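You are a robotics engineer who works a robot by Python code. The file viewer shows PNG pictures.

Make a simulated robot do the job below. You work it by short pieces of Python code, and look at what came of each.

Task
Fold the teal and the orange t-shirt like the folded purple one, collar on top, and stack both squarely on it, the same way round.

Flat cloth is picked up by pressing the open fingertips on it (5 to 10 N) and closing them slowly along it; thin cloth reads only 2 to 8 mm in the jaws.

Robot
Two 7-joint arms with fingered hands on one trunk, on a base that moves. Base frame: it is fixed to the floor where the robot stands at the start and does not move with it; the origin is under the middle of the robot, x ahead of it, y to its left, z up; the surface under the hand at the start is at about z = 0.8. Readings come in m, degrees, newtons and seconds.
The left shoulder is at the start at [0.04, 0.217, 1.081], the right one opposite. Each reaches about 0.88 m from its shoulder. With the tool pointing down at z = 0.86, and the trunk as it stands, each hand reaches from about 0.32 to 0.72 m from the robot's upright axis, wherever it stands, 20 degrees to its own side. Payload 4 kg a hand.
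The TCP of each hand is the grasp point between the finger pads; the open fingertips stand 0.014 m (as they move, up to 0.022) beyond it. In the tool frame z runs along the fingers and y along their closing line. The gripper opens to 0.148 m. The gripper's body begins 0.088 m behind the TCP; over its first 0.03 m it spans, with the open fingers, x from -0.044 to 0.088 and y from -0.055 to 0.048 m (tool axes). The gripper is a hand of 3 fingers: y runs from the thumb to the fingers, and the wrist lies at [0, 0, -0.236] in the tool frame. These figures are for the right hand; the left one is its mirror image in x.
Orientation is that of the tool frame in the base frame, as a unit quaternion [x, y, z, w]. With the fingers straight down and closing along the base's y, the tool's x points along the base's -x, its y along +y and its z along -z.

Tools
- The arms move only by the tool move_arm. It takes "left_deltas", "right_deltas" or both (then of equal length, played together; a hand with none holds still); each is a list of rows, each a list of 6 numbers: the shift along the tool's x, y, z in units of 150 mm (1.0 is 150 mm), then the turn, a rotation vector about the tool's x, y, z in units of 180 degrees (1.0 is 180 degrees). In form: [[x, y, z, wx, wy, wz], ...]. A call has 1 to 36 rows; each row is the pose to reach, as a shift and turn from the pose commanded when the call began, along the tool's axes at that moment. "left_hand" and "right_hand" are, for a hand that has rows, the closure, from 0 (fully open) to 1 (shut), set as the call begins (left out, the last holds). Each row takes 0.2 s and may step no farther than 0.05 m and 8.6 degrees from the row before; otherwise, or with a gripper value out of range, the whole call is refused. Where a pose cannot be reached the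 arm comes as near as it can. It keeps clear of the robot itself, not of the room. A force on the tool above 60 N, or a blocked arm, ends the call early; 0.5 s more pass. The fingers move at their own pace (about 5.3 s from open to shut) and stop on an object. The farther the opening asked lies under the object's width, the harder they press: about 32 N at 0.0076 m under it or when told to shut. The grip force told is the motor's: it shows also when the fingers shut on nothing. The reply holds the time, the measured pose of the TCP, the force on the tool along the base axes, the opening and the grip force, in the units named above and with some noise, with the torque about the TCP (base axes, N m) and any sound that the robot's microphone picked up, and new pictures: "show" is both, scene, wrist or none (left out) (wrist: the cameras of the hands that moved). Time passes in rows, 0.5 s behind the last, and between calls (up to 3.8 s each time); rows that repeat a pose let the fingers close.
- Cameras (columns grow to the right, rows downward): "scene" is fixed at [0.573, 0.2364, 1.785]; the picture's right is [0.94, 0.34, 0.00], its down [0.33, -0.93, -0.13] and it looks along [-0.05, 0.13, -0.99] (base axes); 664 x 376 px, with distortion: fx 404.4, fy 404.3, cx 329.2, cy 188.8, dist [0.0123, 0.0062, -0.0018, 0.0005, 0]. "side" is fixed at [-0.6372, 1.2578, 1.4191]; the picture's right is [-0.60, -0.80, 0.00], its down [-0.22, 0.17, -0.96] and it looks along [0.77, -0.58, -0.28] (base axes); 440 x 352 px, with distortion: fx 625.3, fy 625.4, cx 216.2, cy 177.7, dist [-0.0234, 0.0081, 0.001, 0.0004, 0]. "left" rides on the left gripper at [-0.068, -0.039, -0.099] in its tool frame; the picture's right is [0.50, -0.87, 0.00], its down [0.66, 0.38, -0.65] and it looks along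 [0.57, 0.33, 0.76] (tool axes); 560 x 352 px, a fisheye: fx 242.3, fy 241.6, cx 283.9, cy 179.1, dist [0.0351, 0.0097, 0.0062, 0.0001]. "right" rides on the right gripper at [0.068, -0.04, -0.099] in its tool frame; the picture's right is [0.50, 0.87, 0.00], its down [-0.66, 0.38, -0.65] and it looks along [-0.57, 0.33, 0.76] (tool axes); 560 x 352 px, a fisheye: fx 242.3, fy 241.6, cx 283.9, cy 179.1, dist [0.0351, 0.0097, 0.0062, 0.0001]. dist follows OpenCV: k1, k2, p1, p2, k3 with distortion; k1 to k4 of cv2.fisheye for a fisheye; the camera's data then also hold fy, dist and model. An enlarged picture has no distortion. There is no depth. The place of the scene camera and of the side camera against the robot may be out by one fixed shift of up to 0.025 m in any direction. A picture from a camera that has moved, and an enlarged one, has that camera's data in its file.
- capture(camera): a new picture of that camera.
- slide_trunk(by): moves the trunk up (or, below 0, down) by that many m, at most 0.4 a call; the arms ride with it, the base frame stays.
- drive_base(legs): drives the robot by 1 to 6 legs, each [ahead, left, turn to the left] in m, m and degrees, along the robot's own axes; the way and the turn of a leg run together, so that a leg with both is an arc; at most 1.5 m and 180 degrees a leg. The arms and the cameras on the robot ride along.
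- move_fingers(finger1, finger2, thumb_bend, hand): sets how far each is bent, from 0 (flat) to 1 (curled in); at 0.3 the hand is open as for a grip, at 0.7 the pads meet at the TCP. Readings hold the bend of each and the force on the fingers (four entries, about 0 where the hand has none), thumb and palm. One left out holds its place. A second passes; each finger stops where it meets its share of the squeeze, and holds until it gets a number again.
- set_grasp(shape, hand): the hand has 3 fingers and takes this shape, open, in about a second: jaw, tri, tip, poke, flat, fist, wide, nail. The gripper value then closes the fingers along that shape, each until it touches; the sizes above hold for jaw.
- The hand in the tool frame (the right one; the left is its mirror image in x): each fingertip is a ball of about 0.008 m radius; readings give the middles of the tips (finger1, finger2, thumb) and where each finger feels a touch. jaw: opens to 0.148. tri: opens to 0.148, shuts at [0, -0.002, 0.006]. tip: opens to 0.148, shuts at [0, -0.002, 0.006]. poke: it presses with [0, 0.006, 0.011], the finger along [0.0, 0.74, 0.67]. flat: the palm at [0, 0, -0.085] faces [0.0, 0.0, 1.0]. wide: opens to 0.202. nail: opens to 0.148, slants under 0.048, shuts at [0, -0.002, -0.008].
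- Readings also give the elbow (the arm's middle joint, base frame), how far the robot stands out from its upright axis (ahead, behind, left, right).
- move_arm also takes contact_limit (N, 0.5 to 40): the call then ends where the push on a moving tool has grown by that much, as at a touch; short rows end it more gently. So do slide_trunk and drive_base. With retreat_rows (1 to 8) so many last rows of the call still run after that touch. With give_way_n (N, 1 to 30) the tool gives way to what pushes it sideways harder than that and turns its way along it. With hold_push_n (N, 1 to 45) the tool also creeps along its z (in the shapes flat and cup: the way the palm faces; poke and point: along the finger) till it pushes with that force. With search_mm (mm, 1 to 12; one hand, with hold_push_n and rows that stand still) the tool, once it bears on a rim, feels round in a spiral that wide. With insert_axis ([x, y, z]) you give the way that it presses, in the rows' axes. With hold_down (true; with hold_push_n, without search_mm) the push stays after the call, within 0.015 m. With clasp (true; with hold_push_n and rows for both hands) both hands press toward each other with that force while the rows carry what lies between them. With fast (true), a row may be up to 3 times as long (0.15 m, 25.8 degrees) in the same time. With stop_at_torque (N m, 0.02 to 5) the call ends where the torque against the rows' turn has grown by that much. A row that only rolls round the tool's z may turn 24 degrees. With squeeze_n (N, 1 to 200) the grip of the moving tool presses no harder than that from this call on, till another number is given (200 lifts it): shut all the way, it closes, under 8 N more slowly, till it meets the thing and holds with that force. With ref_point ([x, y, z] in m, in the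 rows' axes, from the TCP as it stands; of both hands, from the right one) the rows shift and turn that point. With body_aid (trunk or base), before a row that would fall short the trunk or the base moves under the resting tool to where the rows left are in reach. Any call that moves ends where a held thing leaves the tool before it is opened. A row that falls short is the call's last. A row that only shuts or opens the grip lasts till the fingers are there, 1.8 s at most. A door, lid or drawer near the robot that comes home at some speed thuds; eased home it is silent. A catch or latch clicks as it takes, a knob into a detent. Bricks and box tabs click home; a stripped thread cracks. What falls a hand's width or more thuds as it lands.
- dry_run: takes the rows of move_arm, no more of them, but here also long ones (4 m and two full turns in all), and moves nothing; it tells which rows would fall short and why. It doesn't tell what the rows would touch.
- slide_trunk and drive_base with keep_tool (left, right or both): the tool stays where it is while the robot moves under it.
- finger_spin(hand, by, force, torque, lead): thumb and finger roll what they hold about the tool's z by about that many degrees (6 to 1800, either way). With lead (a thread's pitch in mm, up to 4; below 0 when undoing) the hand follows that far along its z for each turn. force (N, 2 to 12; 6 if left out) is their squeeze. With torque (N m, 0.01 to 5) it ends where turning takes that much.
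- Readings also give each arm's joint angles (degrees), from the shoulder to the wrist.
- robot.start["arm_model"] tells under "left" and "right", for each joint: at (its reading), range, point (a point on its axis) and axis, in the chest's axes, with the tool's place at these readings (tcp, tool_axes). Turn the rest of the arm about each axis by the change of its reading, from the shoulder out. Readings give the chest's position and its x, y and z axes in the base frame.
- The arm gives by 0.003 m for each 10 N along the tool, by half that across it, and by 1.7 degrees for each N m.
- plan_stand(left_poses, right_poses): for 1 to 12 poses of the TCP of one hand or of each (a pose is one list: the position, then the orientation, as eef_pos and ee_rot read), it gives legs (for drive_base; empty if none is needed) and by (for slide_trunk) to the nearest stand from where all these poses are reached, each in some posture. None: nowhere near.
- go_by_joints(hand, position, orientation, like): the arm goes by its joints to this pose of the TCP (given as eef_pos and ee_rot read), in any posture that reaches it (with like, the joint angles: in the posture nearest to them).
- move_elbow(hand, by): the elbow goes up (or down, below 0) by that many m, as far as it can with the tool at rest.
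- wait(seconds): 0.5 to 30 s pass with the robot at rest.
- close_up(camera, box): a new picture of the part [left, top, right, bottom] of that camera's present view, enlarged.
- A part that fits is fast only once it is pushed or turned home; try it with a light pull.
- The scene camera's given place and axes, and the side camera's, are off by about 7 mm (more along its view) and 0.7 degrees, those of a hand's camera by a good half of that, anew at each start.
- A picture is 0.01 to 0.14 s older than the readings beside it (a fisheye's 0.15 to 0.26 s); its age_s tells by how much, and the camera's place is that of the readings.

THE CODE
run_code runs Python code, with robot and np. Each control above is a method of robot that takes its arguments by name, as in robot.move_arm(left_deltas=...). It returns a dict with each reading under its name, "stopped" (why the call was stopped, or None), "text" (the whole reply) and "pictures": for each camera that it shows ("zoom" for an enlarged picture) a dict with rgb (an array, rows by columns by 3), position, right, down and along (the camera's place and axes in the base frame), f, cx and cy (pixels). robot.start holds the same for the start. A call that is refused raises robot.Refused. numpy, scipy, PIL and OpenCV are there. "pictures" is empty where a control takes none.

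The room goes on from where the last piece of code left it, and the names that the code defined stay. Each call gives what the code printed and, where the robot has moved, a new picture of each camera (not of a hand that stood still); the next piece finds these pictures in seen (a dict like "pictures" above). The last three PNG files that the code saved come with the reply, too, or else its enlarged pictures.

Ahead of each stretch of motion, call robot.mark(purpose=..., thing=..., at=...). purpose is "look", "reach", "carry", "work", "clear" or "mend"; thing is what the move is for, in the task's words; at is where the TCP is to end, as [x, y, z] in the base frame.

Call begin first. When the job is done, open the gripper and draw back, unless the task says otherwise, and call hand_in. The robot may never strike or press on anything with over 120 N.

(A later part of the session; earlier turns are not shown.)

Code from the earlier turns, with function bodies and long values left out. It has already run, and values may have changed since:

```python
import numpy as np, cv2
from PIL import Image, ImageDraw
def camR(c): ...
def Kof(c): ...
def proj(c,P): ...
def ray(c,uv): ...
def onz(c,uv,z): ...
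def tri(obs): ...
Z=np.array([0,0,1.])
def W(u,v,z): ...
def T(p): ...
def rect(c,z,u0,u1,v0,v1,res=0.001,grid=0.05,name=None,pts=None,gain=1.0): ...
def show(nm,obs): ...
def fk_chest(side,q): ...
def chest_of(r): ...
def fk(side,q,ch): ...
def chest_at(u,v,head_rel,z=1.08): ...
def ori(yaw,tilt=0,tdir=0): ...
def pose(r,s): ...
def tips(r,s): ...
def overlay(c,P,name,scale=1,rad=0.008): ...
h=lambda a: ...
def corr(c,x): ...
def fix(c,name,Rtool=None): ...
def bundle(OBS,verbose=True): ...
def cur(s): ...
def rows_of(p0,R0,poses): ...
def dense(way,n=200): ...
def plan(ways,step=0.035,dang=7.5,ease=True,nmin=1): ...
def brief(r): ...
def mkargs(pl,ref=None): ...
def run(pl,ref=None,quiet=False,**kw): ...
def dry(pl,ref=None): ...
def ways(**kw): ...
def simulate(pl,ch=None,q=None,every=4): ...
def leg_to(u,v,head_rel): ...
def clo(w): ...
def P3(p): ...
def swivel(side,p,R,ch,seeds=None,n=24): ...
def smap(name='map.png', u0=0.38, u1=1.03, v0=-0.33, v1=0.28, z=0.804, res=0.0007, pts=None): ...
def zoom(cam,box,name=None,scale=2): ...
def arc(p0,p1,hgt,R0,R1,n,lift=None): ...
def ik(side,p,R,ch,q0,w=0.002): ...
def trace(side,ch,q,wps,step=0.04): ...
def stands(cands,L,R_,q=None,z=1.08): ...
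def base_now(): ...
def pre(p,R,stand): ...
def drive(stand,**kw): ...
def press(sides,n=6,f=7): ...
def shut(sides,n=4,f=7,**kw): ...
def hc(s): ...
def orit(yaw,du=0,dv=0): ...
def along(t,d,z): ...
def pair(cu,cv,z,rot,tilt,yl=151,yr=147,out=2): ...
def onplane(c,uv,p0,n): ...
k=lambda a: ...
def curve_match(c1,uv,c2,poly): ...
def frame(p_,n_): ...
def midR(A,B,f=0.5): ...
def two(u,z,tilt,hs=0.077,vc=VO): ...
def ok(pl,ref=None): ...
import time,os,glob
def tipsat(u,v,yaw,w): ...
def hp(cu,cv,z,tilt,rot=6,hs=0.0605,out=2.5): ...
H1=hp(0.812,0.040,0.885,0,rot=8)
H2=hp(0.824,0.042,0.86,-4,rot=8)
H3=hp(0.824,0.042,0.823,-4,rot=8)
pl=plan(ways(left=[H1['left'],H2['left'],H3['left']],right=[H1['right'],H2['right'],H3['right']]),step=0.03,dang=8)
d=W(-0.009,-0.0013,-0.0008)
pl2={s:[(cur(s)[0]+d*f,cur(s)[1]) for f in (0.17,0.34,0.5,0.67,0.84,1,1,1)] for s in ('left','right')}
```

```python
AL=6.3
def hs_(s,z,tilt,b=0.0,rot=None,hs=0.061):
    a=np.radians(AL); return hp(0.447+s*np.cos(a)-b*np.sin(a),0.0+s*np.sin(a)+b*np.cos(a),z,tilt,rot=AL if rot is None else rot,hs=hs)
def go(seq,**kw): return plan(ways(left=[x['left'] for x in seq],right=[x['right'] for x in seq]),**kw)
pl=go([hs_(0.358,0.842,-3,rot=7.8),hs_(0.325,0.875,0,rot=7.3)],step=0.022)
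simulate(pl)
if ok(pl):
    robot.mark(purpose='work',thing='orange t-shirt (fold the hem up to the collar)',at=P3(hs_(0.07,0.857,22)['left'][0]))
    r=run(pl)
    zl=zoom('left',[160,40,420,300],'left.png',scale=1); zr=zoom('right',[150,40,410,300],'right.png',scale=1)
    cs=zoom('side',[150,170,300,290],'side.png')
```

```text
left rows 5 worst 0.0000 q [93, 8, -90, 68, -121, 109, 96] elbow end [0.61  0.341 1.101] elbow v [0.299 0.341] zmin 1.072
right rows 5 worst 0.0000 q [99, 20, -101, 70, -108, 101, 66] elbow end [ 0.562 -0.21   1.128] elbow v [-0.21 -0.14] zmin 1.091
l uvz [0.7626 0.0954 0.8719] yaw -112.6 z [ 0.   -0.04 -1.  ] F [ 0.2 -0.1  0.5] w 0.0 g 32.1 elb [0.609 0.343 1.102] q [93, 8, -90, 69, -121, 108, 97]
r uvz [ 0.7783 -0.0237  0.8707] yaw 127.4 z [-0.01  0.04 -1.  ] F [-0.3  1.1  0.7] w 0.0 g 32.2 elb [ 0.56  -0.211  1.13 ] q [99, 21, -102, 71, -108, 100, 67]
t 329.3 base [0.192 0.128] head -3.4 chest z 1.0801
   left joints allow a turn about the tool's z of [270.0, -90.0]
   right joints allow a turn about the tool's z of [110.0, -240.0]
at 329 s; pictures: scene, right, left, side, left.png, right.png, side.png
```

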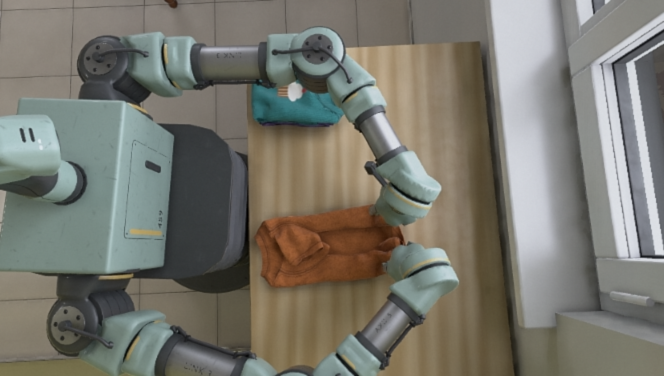

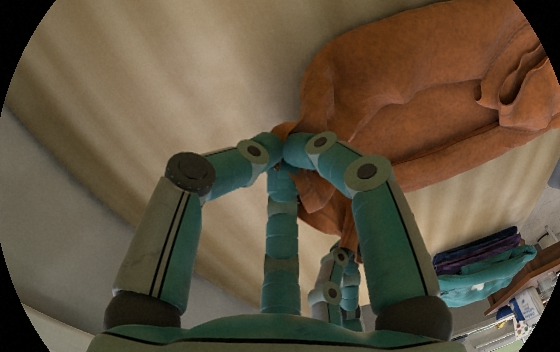

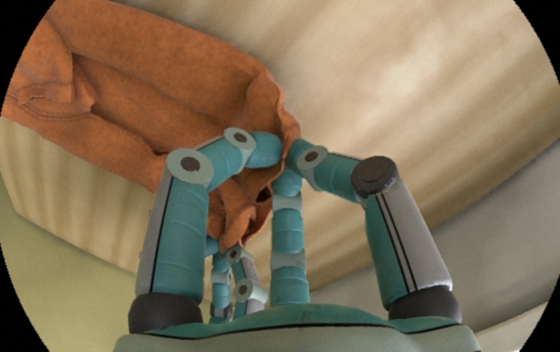

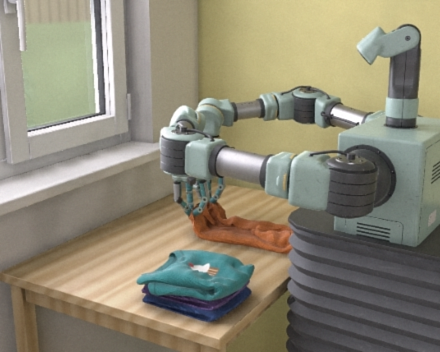

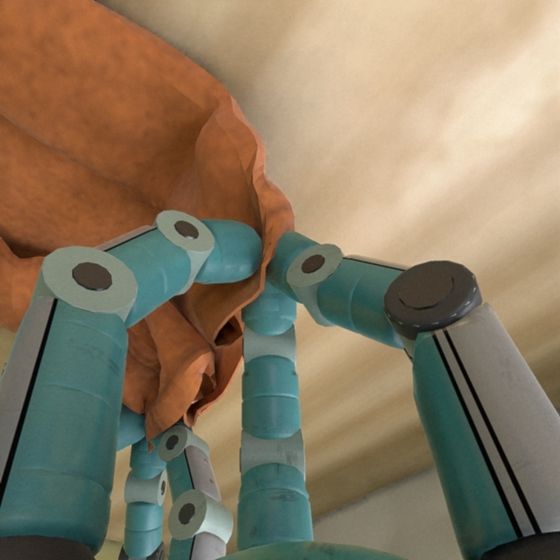

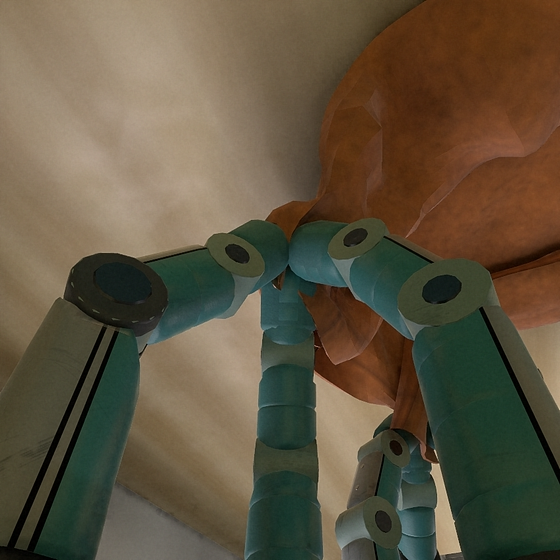

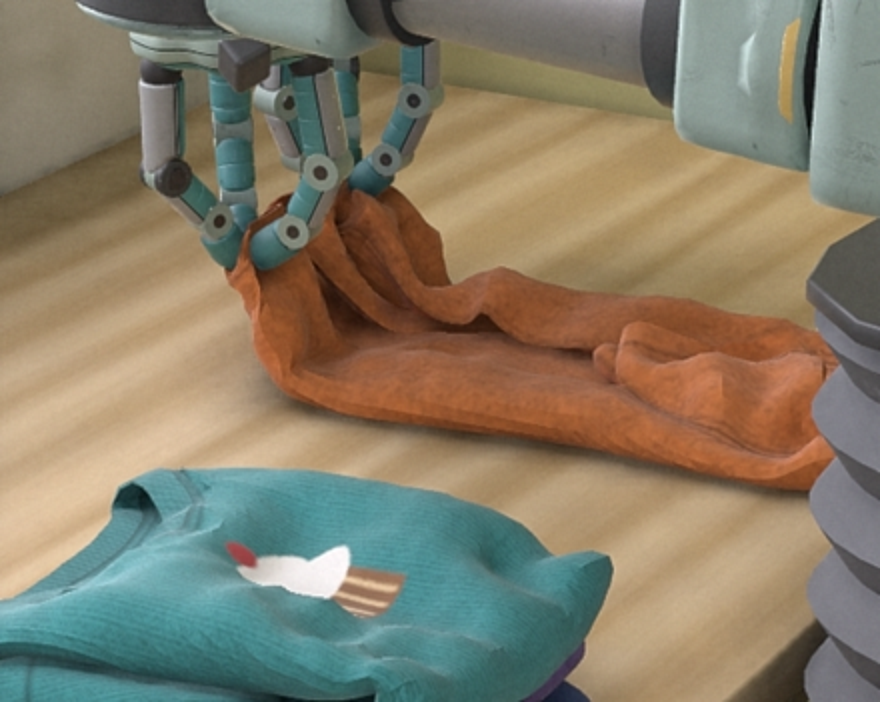

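```python
pl=go([hs_(0.27,0.922,4,rot=6.8),hs_(0.208,0.968,8)],step=0.028)
q=simulate(pl)
down=[hs_(0.208,0.968,8),hs_(0.17,0.962,12),hs_(0.115,0.912,19),hs_(0.07,0.86,22),hs_(0.015,0.852,13),hs_(0.02,0.92,3),hs_(0.195,0.9,-15),hs_(0.195,0.822,-24)]
res2=stands([(0.14,0.25,-14),(0.135,0.26,-15),(0.13,0.27,-16)],[x['left'] for x in down],[x['right'] for x in down],q=q)
if ok(pl):
    r=run(pl)
    r=drive((0.135,0.26,-15),keep_tool='both')
    zz,raw=smap('map.png',0.40,0.90,-0.2,0.27,res=0.0005)
    cs=zoom('side',[150,130,320,280],'side.png')
```

```text
left rows 7 worst 0.0000 q [103, 12, -84, 101, -123, 117, 120] elbow end [0.601 0.367 1.164] elbow v [0.346 0.368] zmin 1.105
right rows 7 worst 0.0000 q [110, 36, -95, 109, -111, 103, 90] elbow end [ 0.502 -0.3    1.185] elbow v [-0.3   -0.219] zmin 1.133
(0.14, 0.25, -14) | l elb v 0.30..0.39 zmin 1.04 q2 -6..9 q4 48..110 q6 115..121 q7 90..155 err 0.000 | r elb v -0.31..-0.08 zmin 1.09 q2 7..58 q4 39..135 q6 86..124 q7 24..93 err 0.000
(0.135, 0.26, -15) | l elb v 0.30..0.40 zmin 1.05 q2 -5..9 q4 45..108 q6 115..121 q7 88..154 err 0.000 | r elb v -0.30..-0.05 zmin 1.08 q2 3..57 q4 30..132 q6 84..127 q7 16..90 err 0.000
(0.13, 0.27, -16) | l elb v 0.30..0.40 zmin 1.05 q2 -6..9 q4 41..106 q6 115..121 q7 86..154 err 0.000 | r elb v -0.29..-0.00 zmin 1.06 q2 -3..56 q4 12..129 q6 83..135 q7 1..88 err 0.000
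l uvz [0.6469 0.084  0.9672] yaw -113.8 z [ 0.14 -0.03 -0.99] F [0.  0.3 0.6] w 0.0 g 31.6 elb [0.598 0.369 1.168] q [103, 12, -84, 101, -123, 116, 120]
r uvz [ 0.6601 -0.0377  0.9675] yaw 126.0 z [ 0.13  0.05 -0.99] F [-0.6  1.   0. ] w 0.0 g 32.6 elb [ 0.498 -0.299  1.187] q [110, 37, -95, 110, -111, 104, 91]
t 331.3 base [0.192 0.128] head -3.4 chest z 1.0801
   left joints allow a turn about the tool's z of [300.0, -80.0]
   right joints allow a turn about the tool's z of [110.0, -260.0]
l uvz [0.6482 0.084  0.9671] yaw -113.9 z [ 0.15 -0.02 -0.99] F [ 0.5 -0.   0.1] w 0.0 g 32.0 elb [0.572 0.367 1.17 ] q [104, 4, -88, 77, -124, 115, 116]
r uvz [ 0.662  -0.037   0.9674] yaw 125.9 z [ 0.14  0.06 -0.99] F [-1.1  1.3  0.4] w 0.0 g 32.2 elb [ 0.384 -0.187  1.183] q [109, 30, -99, 82, -108, 102, 58]
t 335.1 base [0.135 0.261] head -14.9 chest z 1.0801
at 335 s; pictures: scene, right, left, side, map.png, side.png
```

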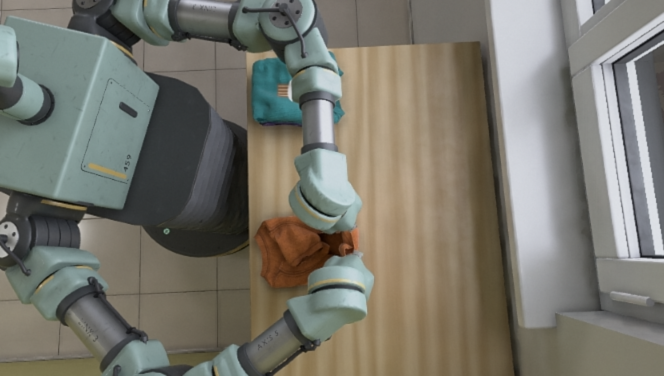

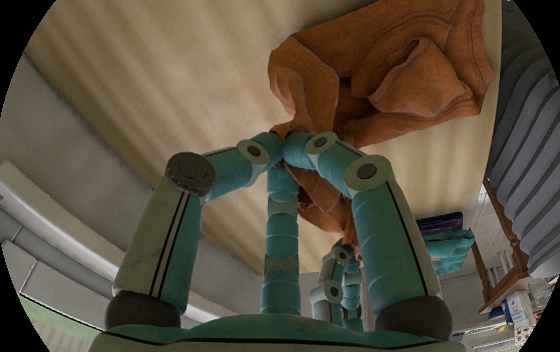

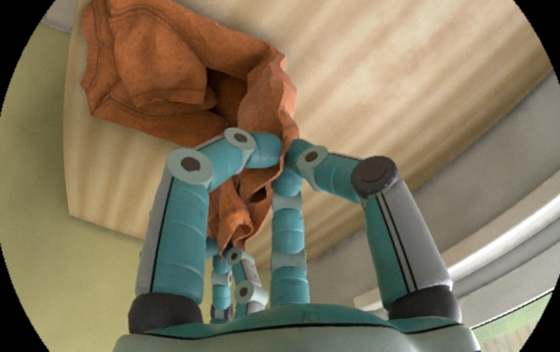

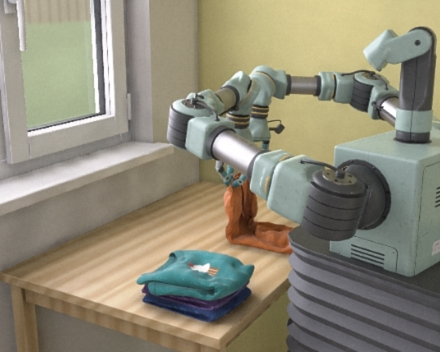

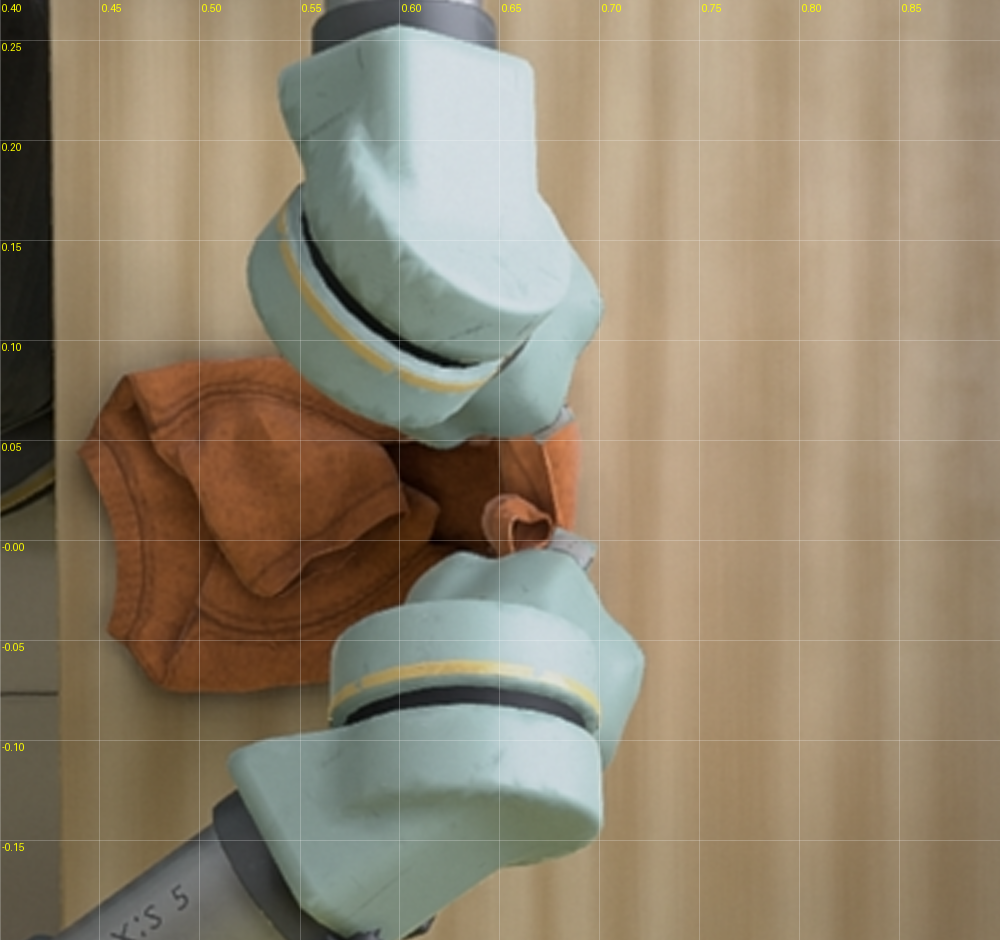

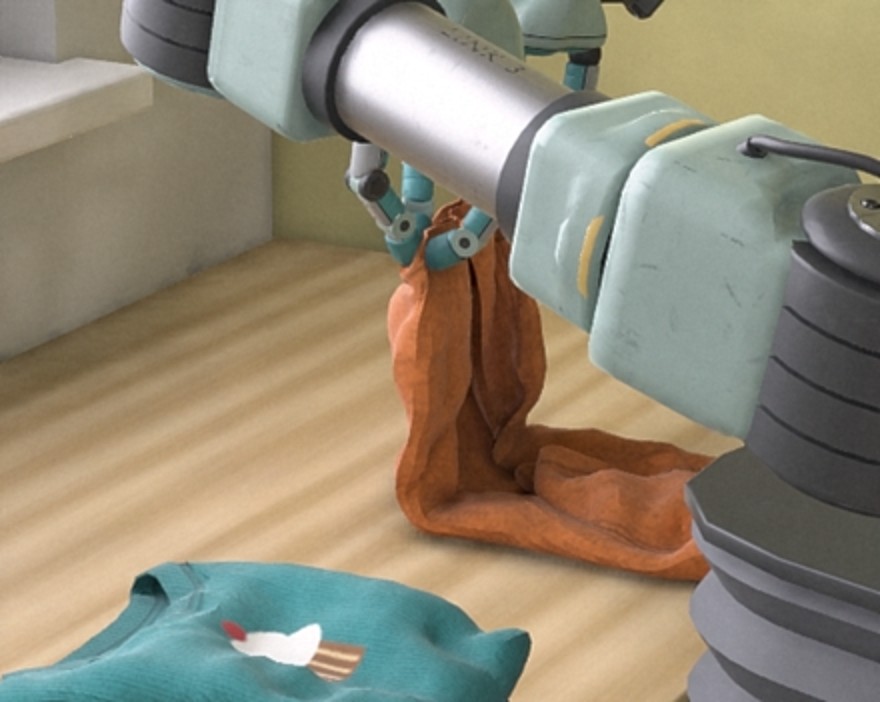

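```python
pl=go([hs_(0.168,0.957,12,hs=0.064),hs_(0.113,0.908,19,hs=0.066),hs_(0.068,0.860,23,hs=0.067)],step=0.028)
simulate(pl)
if ok(pl):
    r=run(pl)
    zz,raw=smap('map.png',0.38,0.80,-0.18,0.22,res=0.0005)
    cs=zoom('side',[210,180,320,270],'side.png')
```

```text
left rows 8 worst 0.0000 q [96, -5, -96, 109, -145, 119, 155] elbow end [0.563 0.308 1.115] elbow v [0.308 0.366] zmin 1.115
right rows 8 worst 0.0000 q [95, 57, -98, 130, -131, 83, 91] elbow end [ 0.259 -0.298  1.096] elbow v [-0.298 -0.203] zmin 1.096
l uvz [0.507  0.0748 0.8599] yaw -112.1 z [ 0.39 -0.   -0.92] F [0.4 0.6 1.3] w 0.0 g 32.1 elb [0.56  0.312 1.119] q [96, -5, -96, 110, -144, 118, 156]
r uvz [ 0.5215 -0.0586  0.8609] yaw 124.4 z [ 0.38  0.08 -0.92] F [-1.6  1.8  0.4] w 0.0 g 31.8 elb [ 0.256 -0.295  1.099] q [96, 57, -97, 131, -131, 84, 92]
t 337.2 base [0.135 0.261] head -14.9 chest z 1.0801
   left joints allow a turn about the tool's z of [350.0, -30.0]
   right joints allow a turn about the tool's z of [120.0, -280.0]
at 338 s; pictures: scene, right, left, side, map.png, side.png
```

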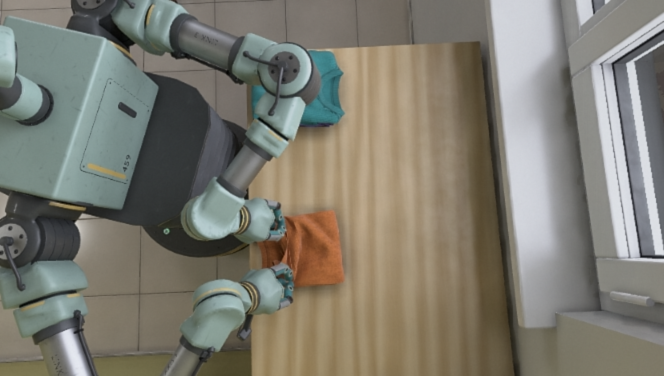

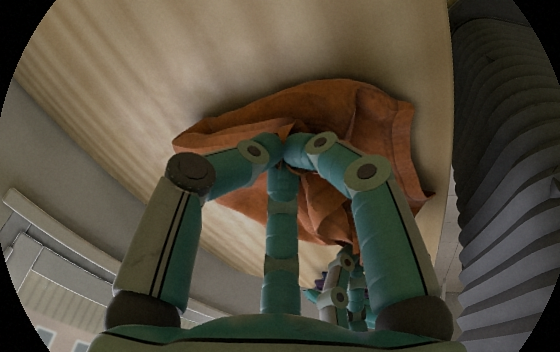

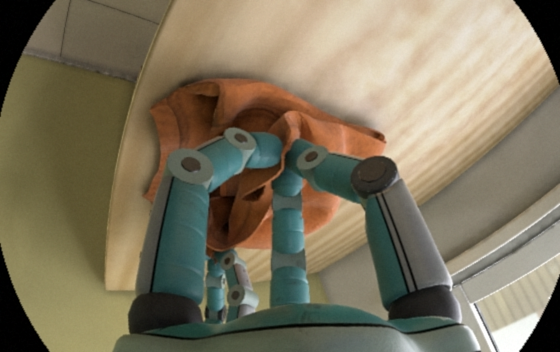

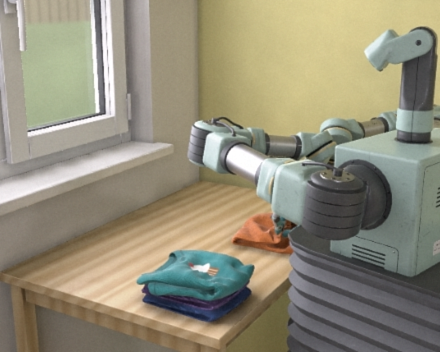

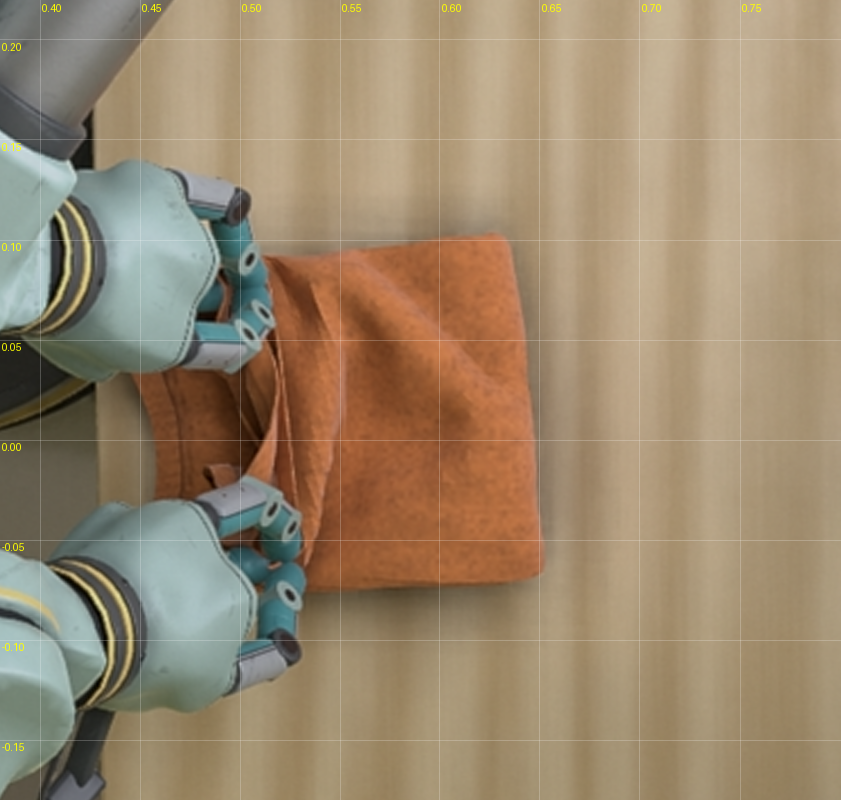

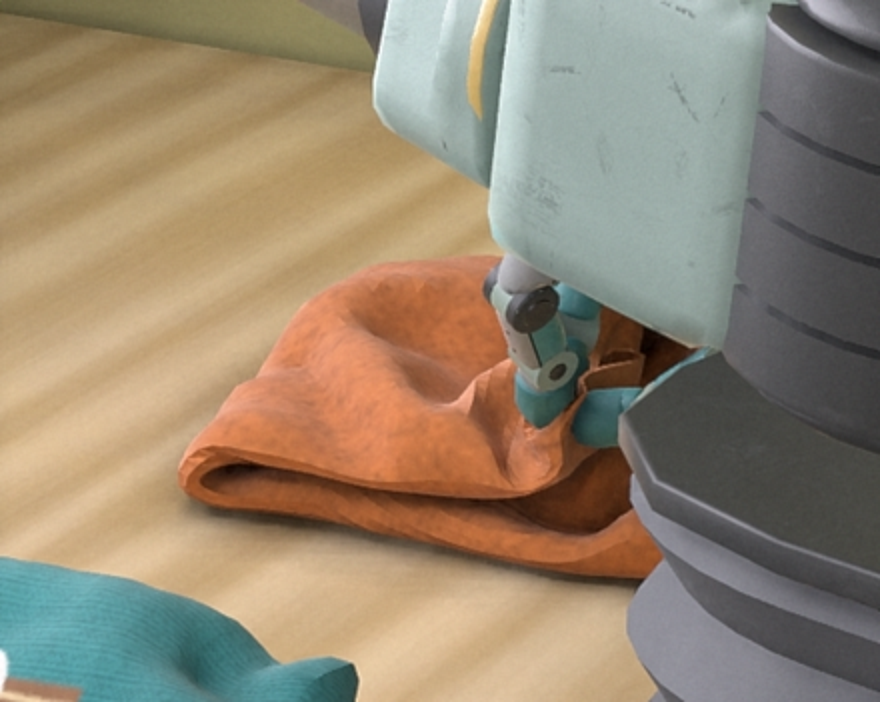

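```python
pl=go([hs_(0.056,0.855,22,hs=0.067),hs_(0.008,0.849,14,hs=0.063),hs_(0.004,0.875,9,hs=0.062),hs_(0.06,0.915,0,hs=0.061),hs_(0.19,0.905,-15,hs=0.0605)],step=0.026)
for s in pl: pl[s]=[cur(s)]*3+pl[s]
simulate(pl)
if ok(pl):
    robot.mark(purpose='clear',thing='orange t-shirt',at=P3(pl['left'][-1][0]))
    r=run(pl,left_hand=clo(0.046),right_hand=clo(0.046))
    zz,raw=smap('map.png',0.38,0.80,-0.18,0.22,res=0.0005)
    cs=zoom('side',[210,180,320,270],'side.png')
```

```text
left rows 16 worst 0.0000 q [93, 3, -85, 61, -115, 118, 101] elbow end [0.579 0.353 1.103] elbow v [0.292 0.364] zmin 1.091
right rows 16 worst 0.0000 q [104, 16, -111, 57, -104, 120, 36] elbow end [ 0.438 -0.123  1.155] elbow v [-0.304 -0.123] zmin 1.094
l uvz [0.6289 0.0809 0.9056] yaw -112.5 z [-0.25 -0.07 -0.97] F [ 0.2 -0.2 -0.3] w 0.0478 g 0.1 elb [0.579 0.358 1.107] q [94, 3, -86, 62, -113, 118, 103]
r uvz [ 0.6428 -0.0386  0.9049] yaw 125.5 z [-0.26  0.01 -0.97] F [1.2 1.2 0.2] w 0.0469 g 0.1 elb [ 0.433 -0.124  1.16 ] q [105, 17, -112, 60, -102, 119, 37]
t 345.8 base [0.135 0.261] head -14.9 chest z 1.0764
   left joints allow a turn about the tool's z of [270.0, -90.0]
   right joints allow a turn about the tool's z of [140.0, -200.0]
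at 346 s; pictures: scene, right, left, side, map.png, side.png
```

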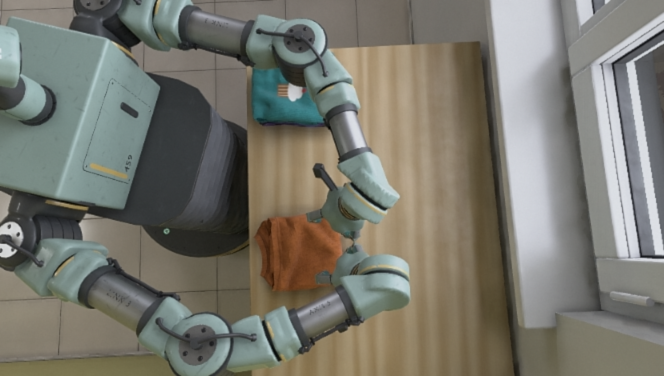

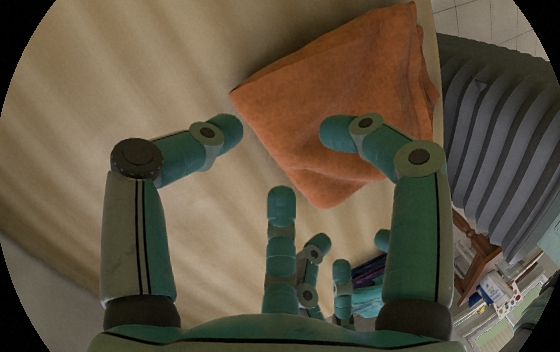

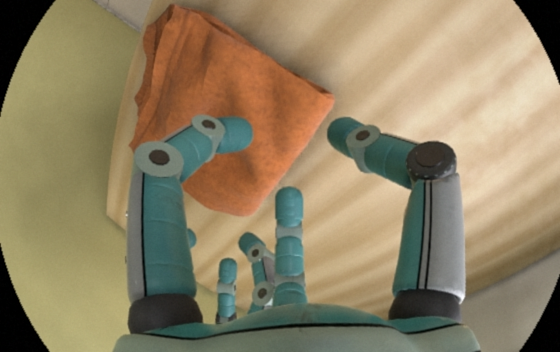

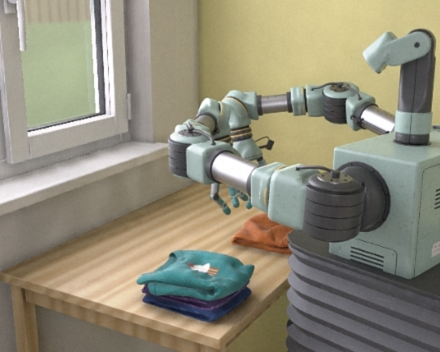

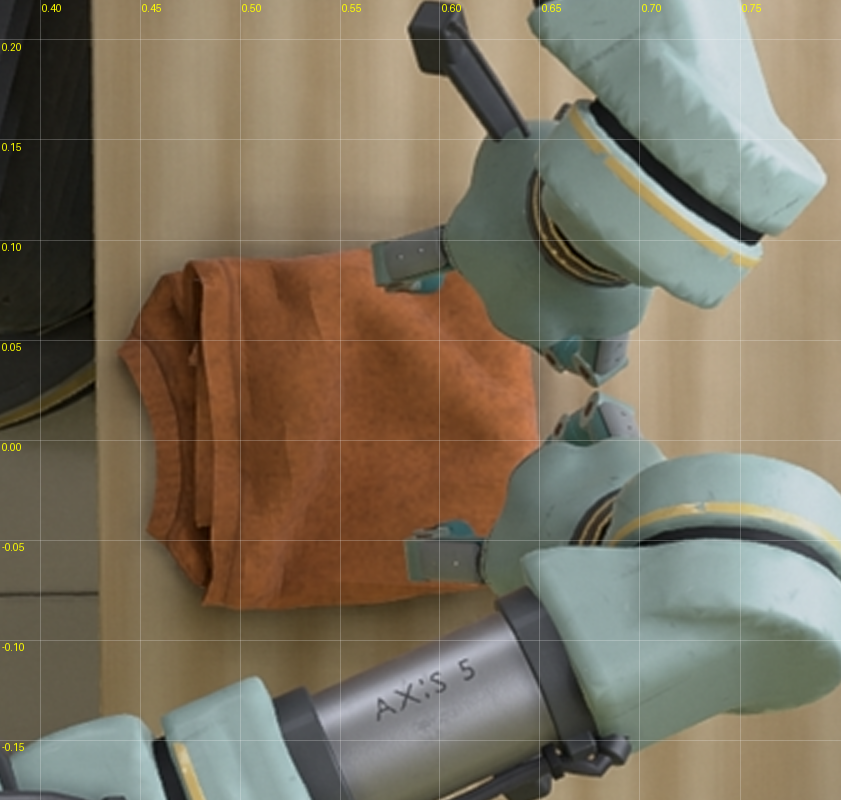

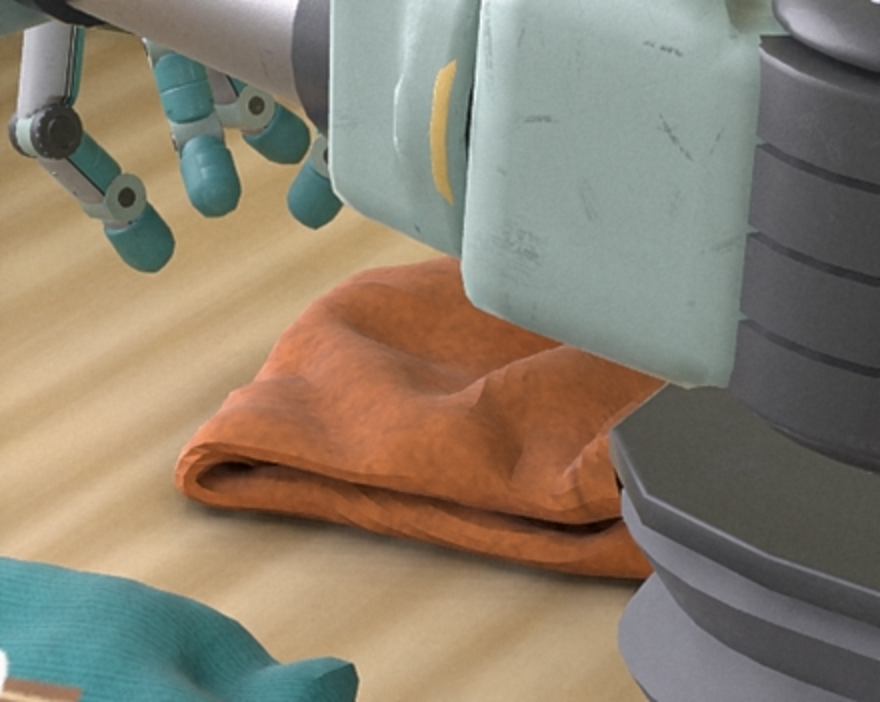

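```python
cL=fix(robot.capture(camera='left')['pictures']['left'],'left',cur('left')[1]); cR=fix(robot.capture(camera='right')['pictures']['right'],'right',cur('right')[1])
show('left corner',[(cL,(335,99)),(cs,h((175,482))),(cR,(327,208))])
show('right corner',[(cR,(229,94)),(cL,(252,214))])
A=rect(cL,0.814,0.56,0.70,-0.10,0.13,res=0.0004,grid=0.02,name='a.png')
B=rect(cR,0.814,0.56,0.70,-0.10,0.13,res=0.0004,grid=0.02,name='b.png',gain=1.3)
Image.fromarray(np.hstack([np.array(Image.open('a.png')),np.array(Image.open('b.png'))])).save('c.png')
os.remove('a.png'); os.remove('b.png')
```

```text
left corner [0.63  0.106 0.814] [0.544 0.334 0.814] [0.0057 0.0038 0.0062]
right corner [ 0.656 -0.063  0.817] [0.632 0.187 0.817] [0.0008 0.0008]
at 346 s; pictures: c.png
```

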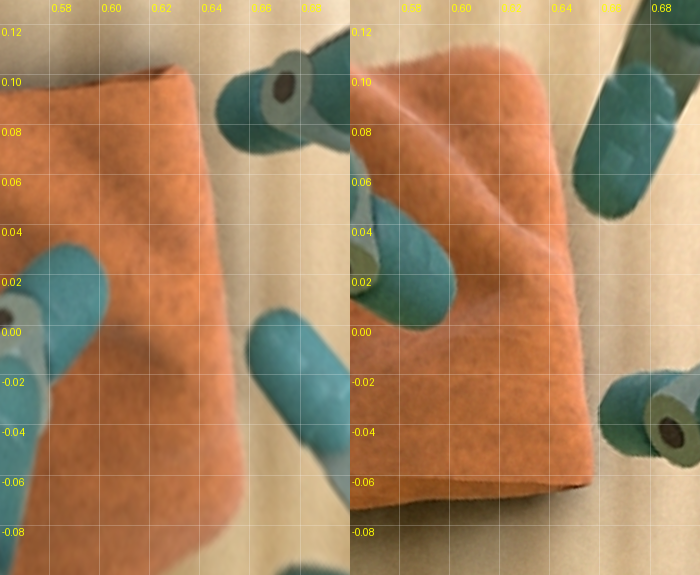

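```python
G=lambda du,z,t=-25: hp(0.648+du*np.cos(np.radians(7)),0.018+du*np.sin(np.radians(7)),z,t,rot=7,hs=0.0605)
pl=go([G(0.008,0.865,-20),G(0.006,0.838,-24),G(0.0,0.8225,-25)],step=0.025)
simulate(pl)
if ok(pl):
    robot.mark(purpose='reach',thing='folded orange t-shirt',at=P3(pl['left'][-1][0]))
    r=run(pl)
    zl=zoom('left',[180,60,400,280],'left.png',scale=1); zr=zoom('right',[170,60,390,280],'right.png',scale=1)
    cs=zoom('side',[215,195,295,259],'side.png')
```

```text
left rows 5 worst 0.0000 q [86, -2, -88, 42, -110, 118, 87] elbow end [0.57  0.323 1.049] elbow v [0.322 0.35 ] zmin 1.049
right rows 5 worst 0.0000 q [92, 1, -124, 23, -105, 132, 9] elbow end [ 0.479 -0.033  1.072] elbow v [-0.111 -0.026] zmin 1.072
l uvz [0.6416 0.078  0.823 ] yaw -110.3 z [-0.42 -0.09 -0.9 ] F [ 1.8 -0.2  1.6] w 0.0478 g 0.0 elb [0.568 0.325 1.053] q [86, -2, -89, 42, -109, 118, 88]
r uvz [ 0.6583 -0.0423  0.8234] yaw 124.3 z [-0.42 -0.01 -0.91] F [1.1 0.4 1.5] w 0.0468 g 0.0 elb [ 0.475 -0.038  1.08 ] q [93, 2, -124, 26, -103, 130, 11]
t 347.5 base [0.135 0.261] head -14.9 chest z 1.0765
   left_touch [None, None, [0.0043, -0.0332, 0.0137]]
   right_touch [None, None, [-0.0048, -0.0333, 0.0152]]
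   left joints allow a turn about the tool's z of [260.0, -90.0]
   right joints allow a turn about the tool's z of [160.0, -180.0]
at 348 s; pictures: scene, right, left, side, left.png, right.png, side.png
```

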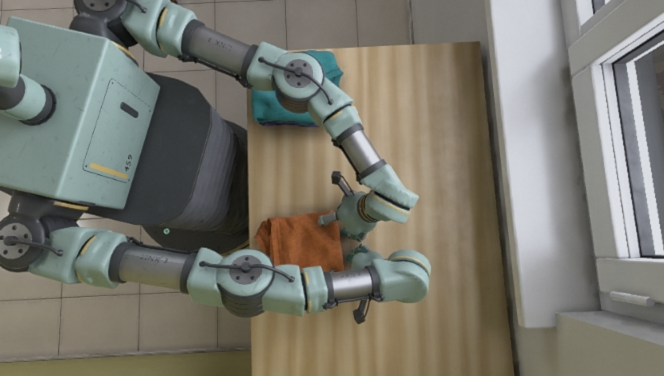

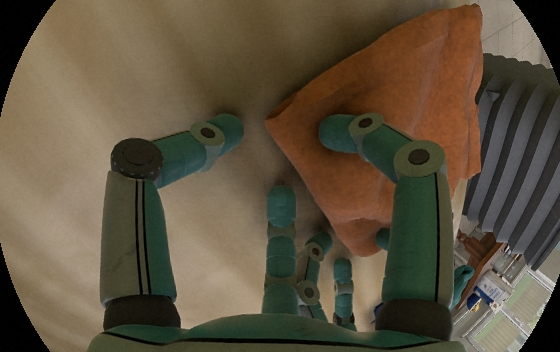

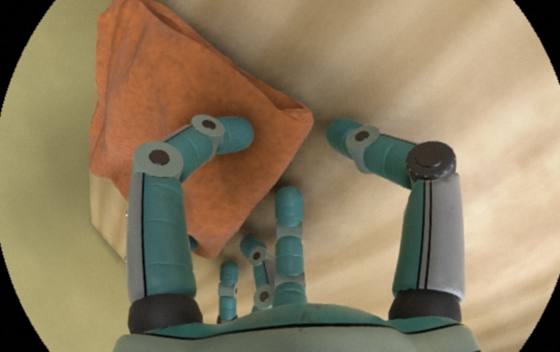

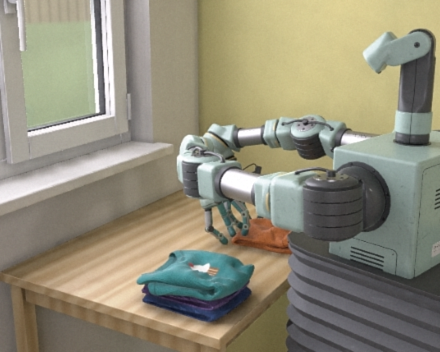

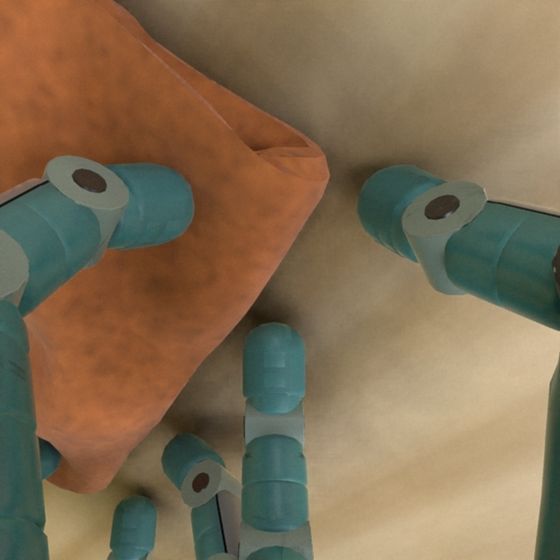

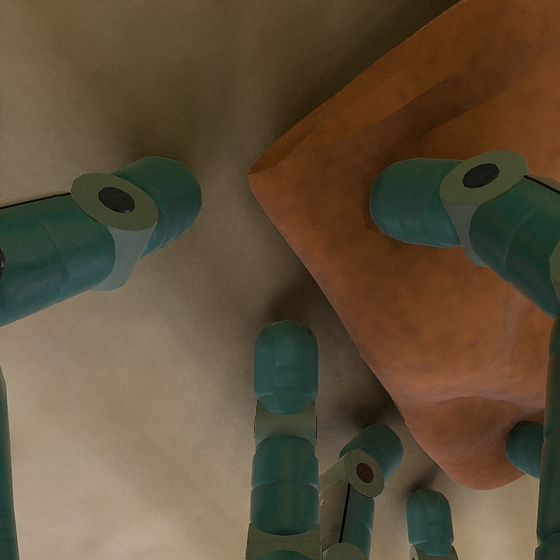

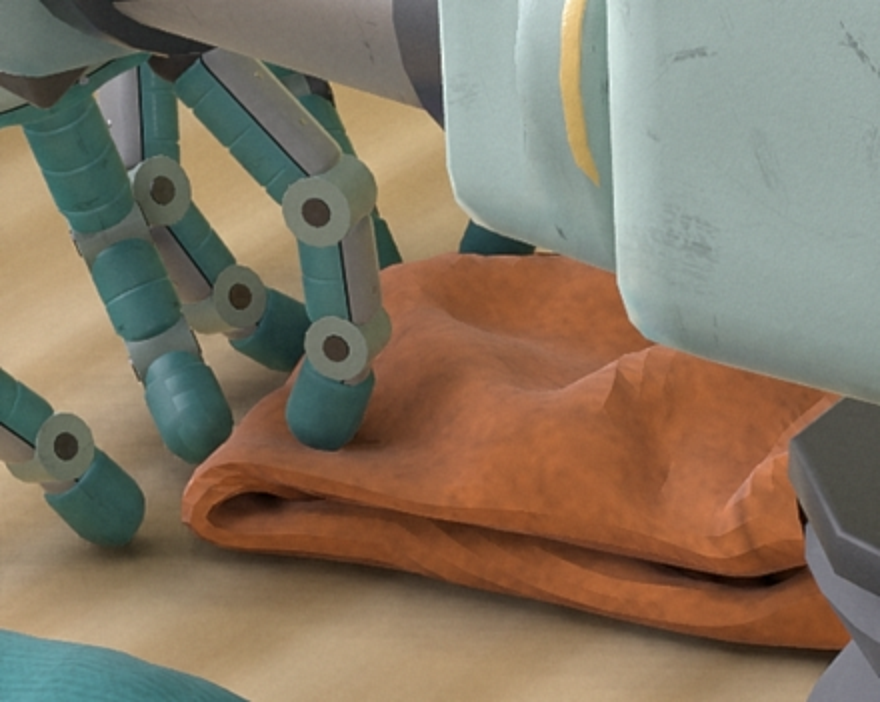

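```python
d=W(-0.018*np.cos(np.radians(7)),-0.018*np.sin(np.radians(7)),-0.004)
fr=[0.125,0.25,0.375,0.5,0.625,0.75,0.875,1,1,1]
pl2={s:[(cur(s)[0]+d*f,cur(s)[1]) for f in fr] for s in ('left','right')}
if ok(pl2):
    r=run(pl2,left_hand=1.0,right_hand=1.0)
    zl=zoom('left',[180,60,400,280],'left.png',scale=1); zr=zoom('right',[170,60,390,280],'right.png',scale=1)
    cs=zoom('side',[215,195,295,259],'side.png')
```

```text
l uvz [0.6238 0.0763 0.819 ] yaw -110.3 z [-0.42 -0.09 -0.9 ] F [ 1.3 -1.4  2.2] w 0.0 g 32.5 elb [0.572 0.338 1.046] q [85, 0, -87, 50, -110, 115, 94]
r uvz [ 0.6388 -0.0446  0.8193] yaw 124.4 z [-0.42 -0.01 -0.91] F [2.5 1.  2. ] w 0.0 g 29.8 elb [ 0.463 -0.08   1.096] q [95, 9, -119, 42, -103, 123, 24]
t 350.4 base [0.135 0.261] head -14.9 chest z 1.0764
   left_mean force [2.1, -0.74, 2.11]
   right_mean force [2.03, 2.05, 1.95]
   left joints allow a turn about the tool's z of [260.0, -80.0]
   right joints allow a turn about the tool's z of [150.0, -190.0]
at 350 s; pictures: scene, right, left, side, left.png, right.png, side.png
```

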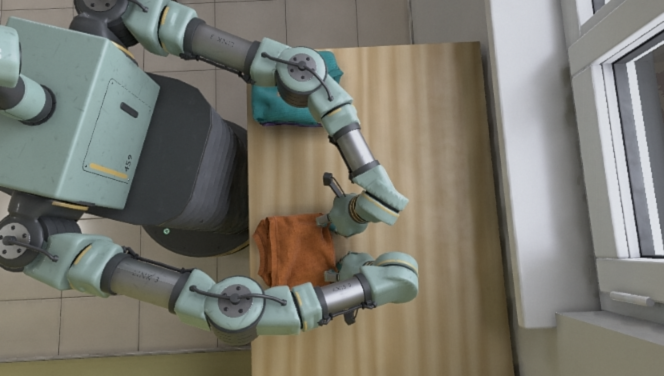

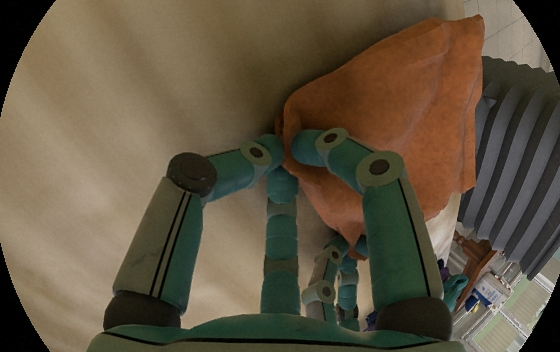

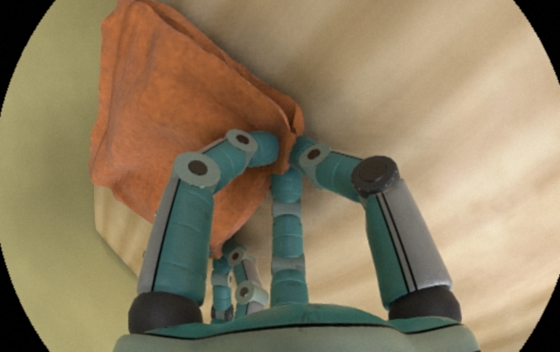

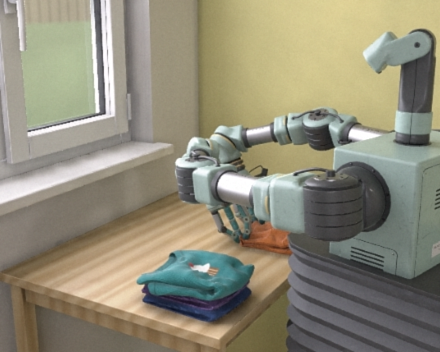

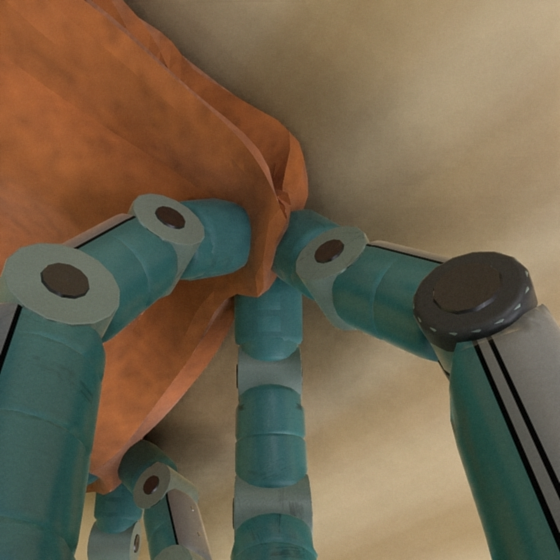

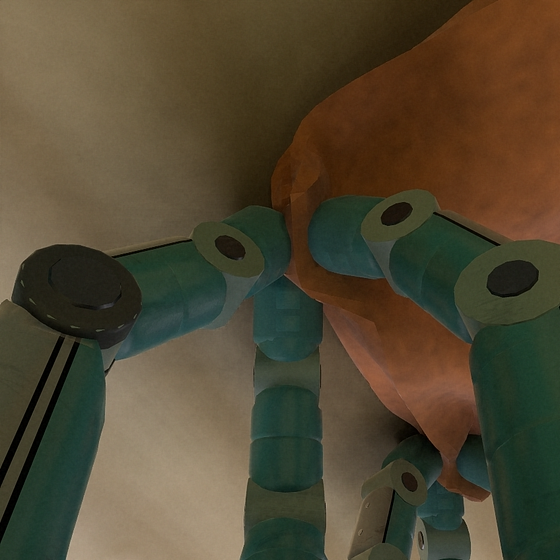

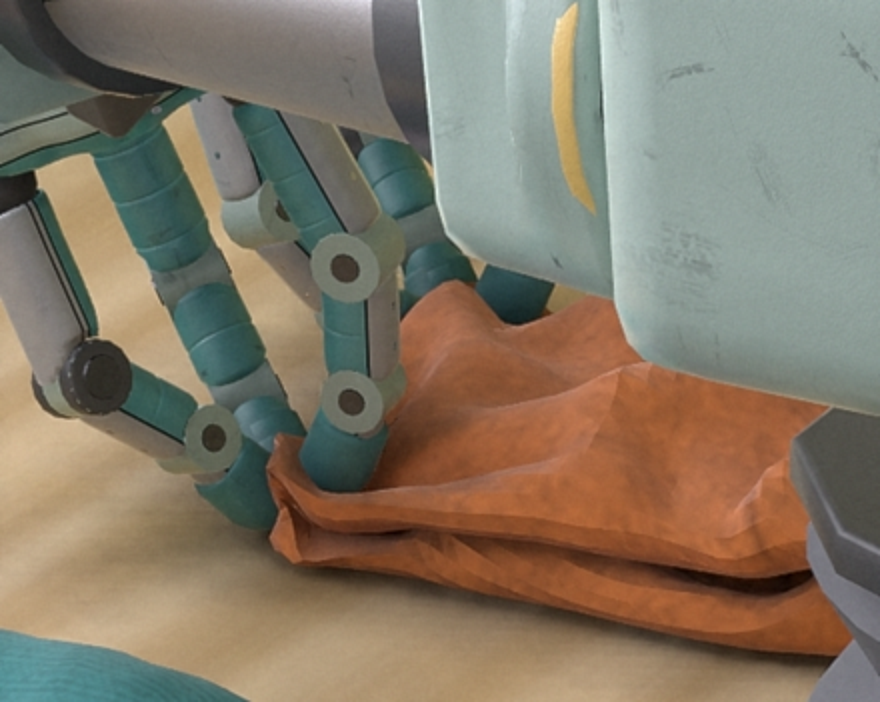

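```python
cs=zoom('side',[125,235,265,330],'side.png')
zz,raw=smap('map.png',0.40,0.78,0.24,0.54,z=0.862,res=0.0004)
ST=(0.06,0.41,3)
def at(u,z,t,v=0.392,rot=0,hs=0.0605): return hp(u,v,z,t,rot=rot,hs=hs)
arr=at(0.712,1.075,15)
P0={s:pre(*arr[s],ST) for s in arr}
lift=[hp(0.628,0.016,0.86,-20,rot=7),hp(0.60,0.013,0.95,-8,rot=6),hp(0.60,0.015,1.03,3,rot=2),P0]
pl=go(lift,step=0.035)
q=simulate(pl); print(ok(pl))
lay=[at(0.70,1.05,20),at(0.63,1.025,22),at(0.575,1.008,24),at(0.525,0.975,26),at(0.488,0.935,28),at(0.470,0.898,30),at(0.43,0.90,24),at(0.42,0.97,10)]
res=stands([ST,(0.05,0.41,3),(0.03,0.41,3)],[x['left'] for x in lay],[x['right'] for x in lay],q=q)
print({s:np.round(T(P0[s][0]),3) for s in P0})
```

```text
left rows 13 worst 0.0000 q [113, -1, -93, 39, -117, 113, 61] elbow end [0.546 0.337 1.219] elbow v [0.337 0.366] zmin 1.055
right rows 13 worst 0.0000 q [117, 14, -100, 56, -111, 109, 69] elbow end [ 0.418 -0.103  1.233] elbow v [-0.2   -0.095] zmin 1.107
True
(0.06, 0.41, 3) | l elb v 0.66..0.74 zmin 1.13 q2 7..20 q4 61..136 q6 105..119 q7 78..137 err 0.000 | r elb v 0.04..0.11 zmin 1.16 q2 19..31 q4 72..143 q6 70..109 q7 83..166 err 0.002
(0.05, 0.41, 3) | l elb v 0.65..0.74 zmin 1.13 q2 5..20 q4 57..134 q6 105..118 q7 75..135 err 0.000 | r elb v 0.04..0.12 zmin 1.16 q2 19..31 q4 69..142 q6 100..110 q7 81..142 err 0.000
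(0.03, 0.41, 3) | l elb v 0.62..0.74 zmin 1.13 q2 0..20 q4 42..131 q6 103..116 q7 66..132 err 0.000 | r elb v 0.04..0.14 zmin 1.15 q2 15..31 q4 58..139 q6 99..109 q7 73..139 err 0.000
{'left': array([0.768, 0.101, 1.075]), 'right': array([ 0.731, -0.014,  1.075])}
at 350 s; pictures: scene, side, side.png, map.png
```

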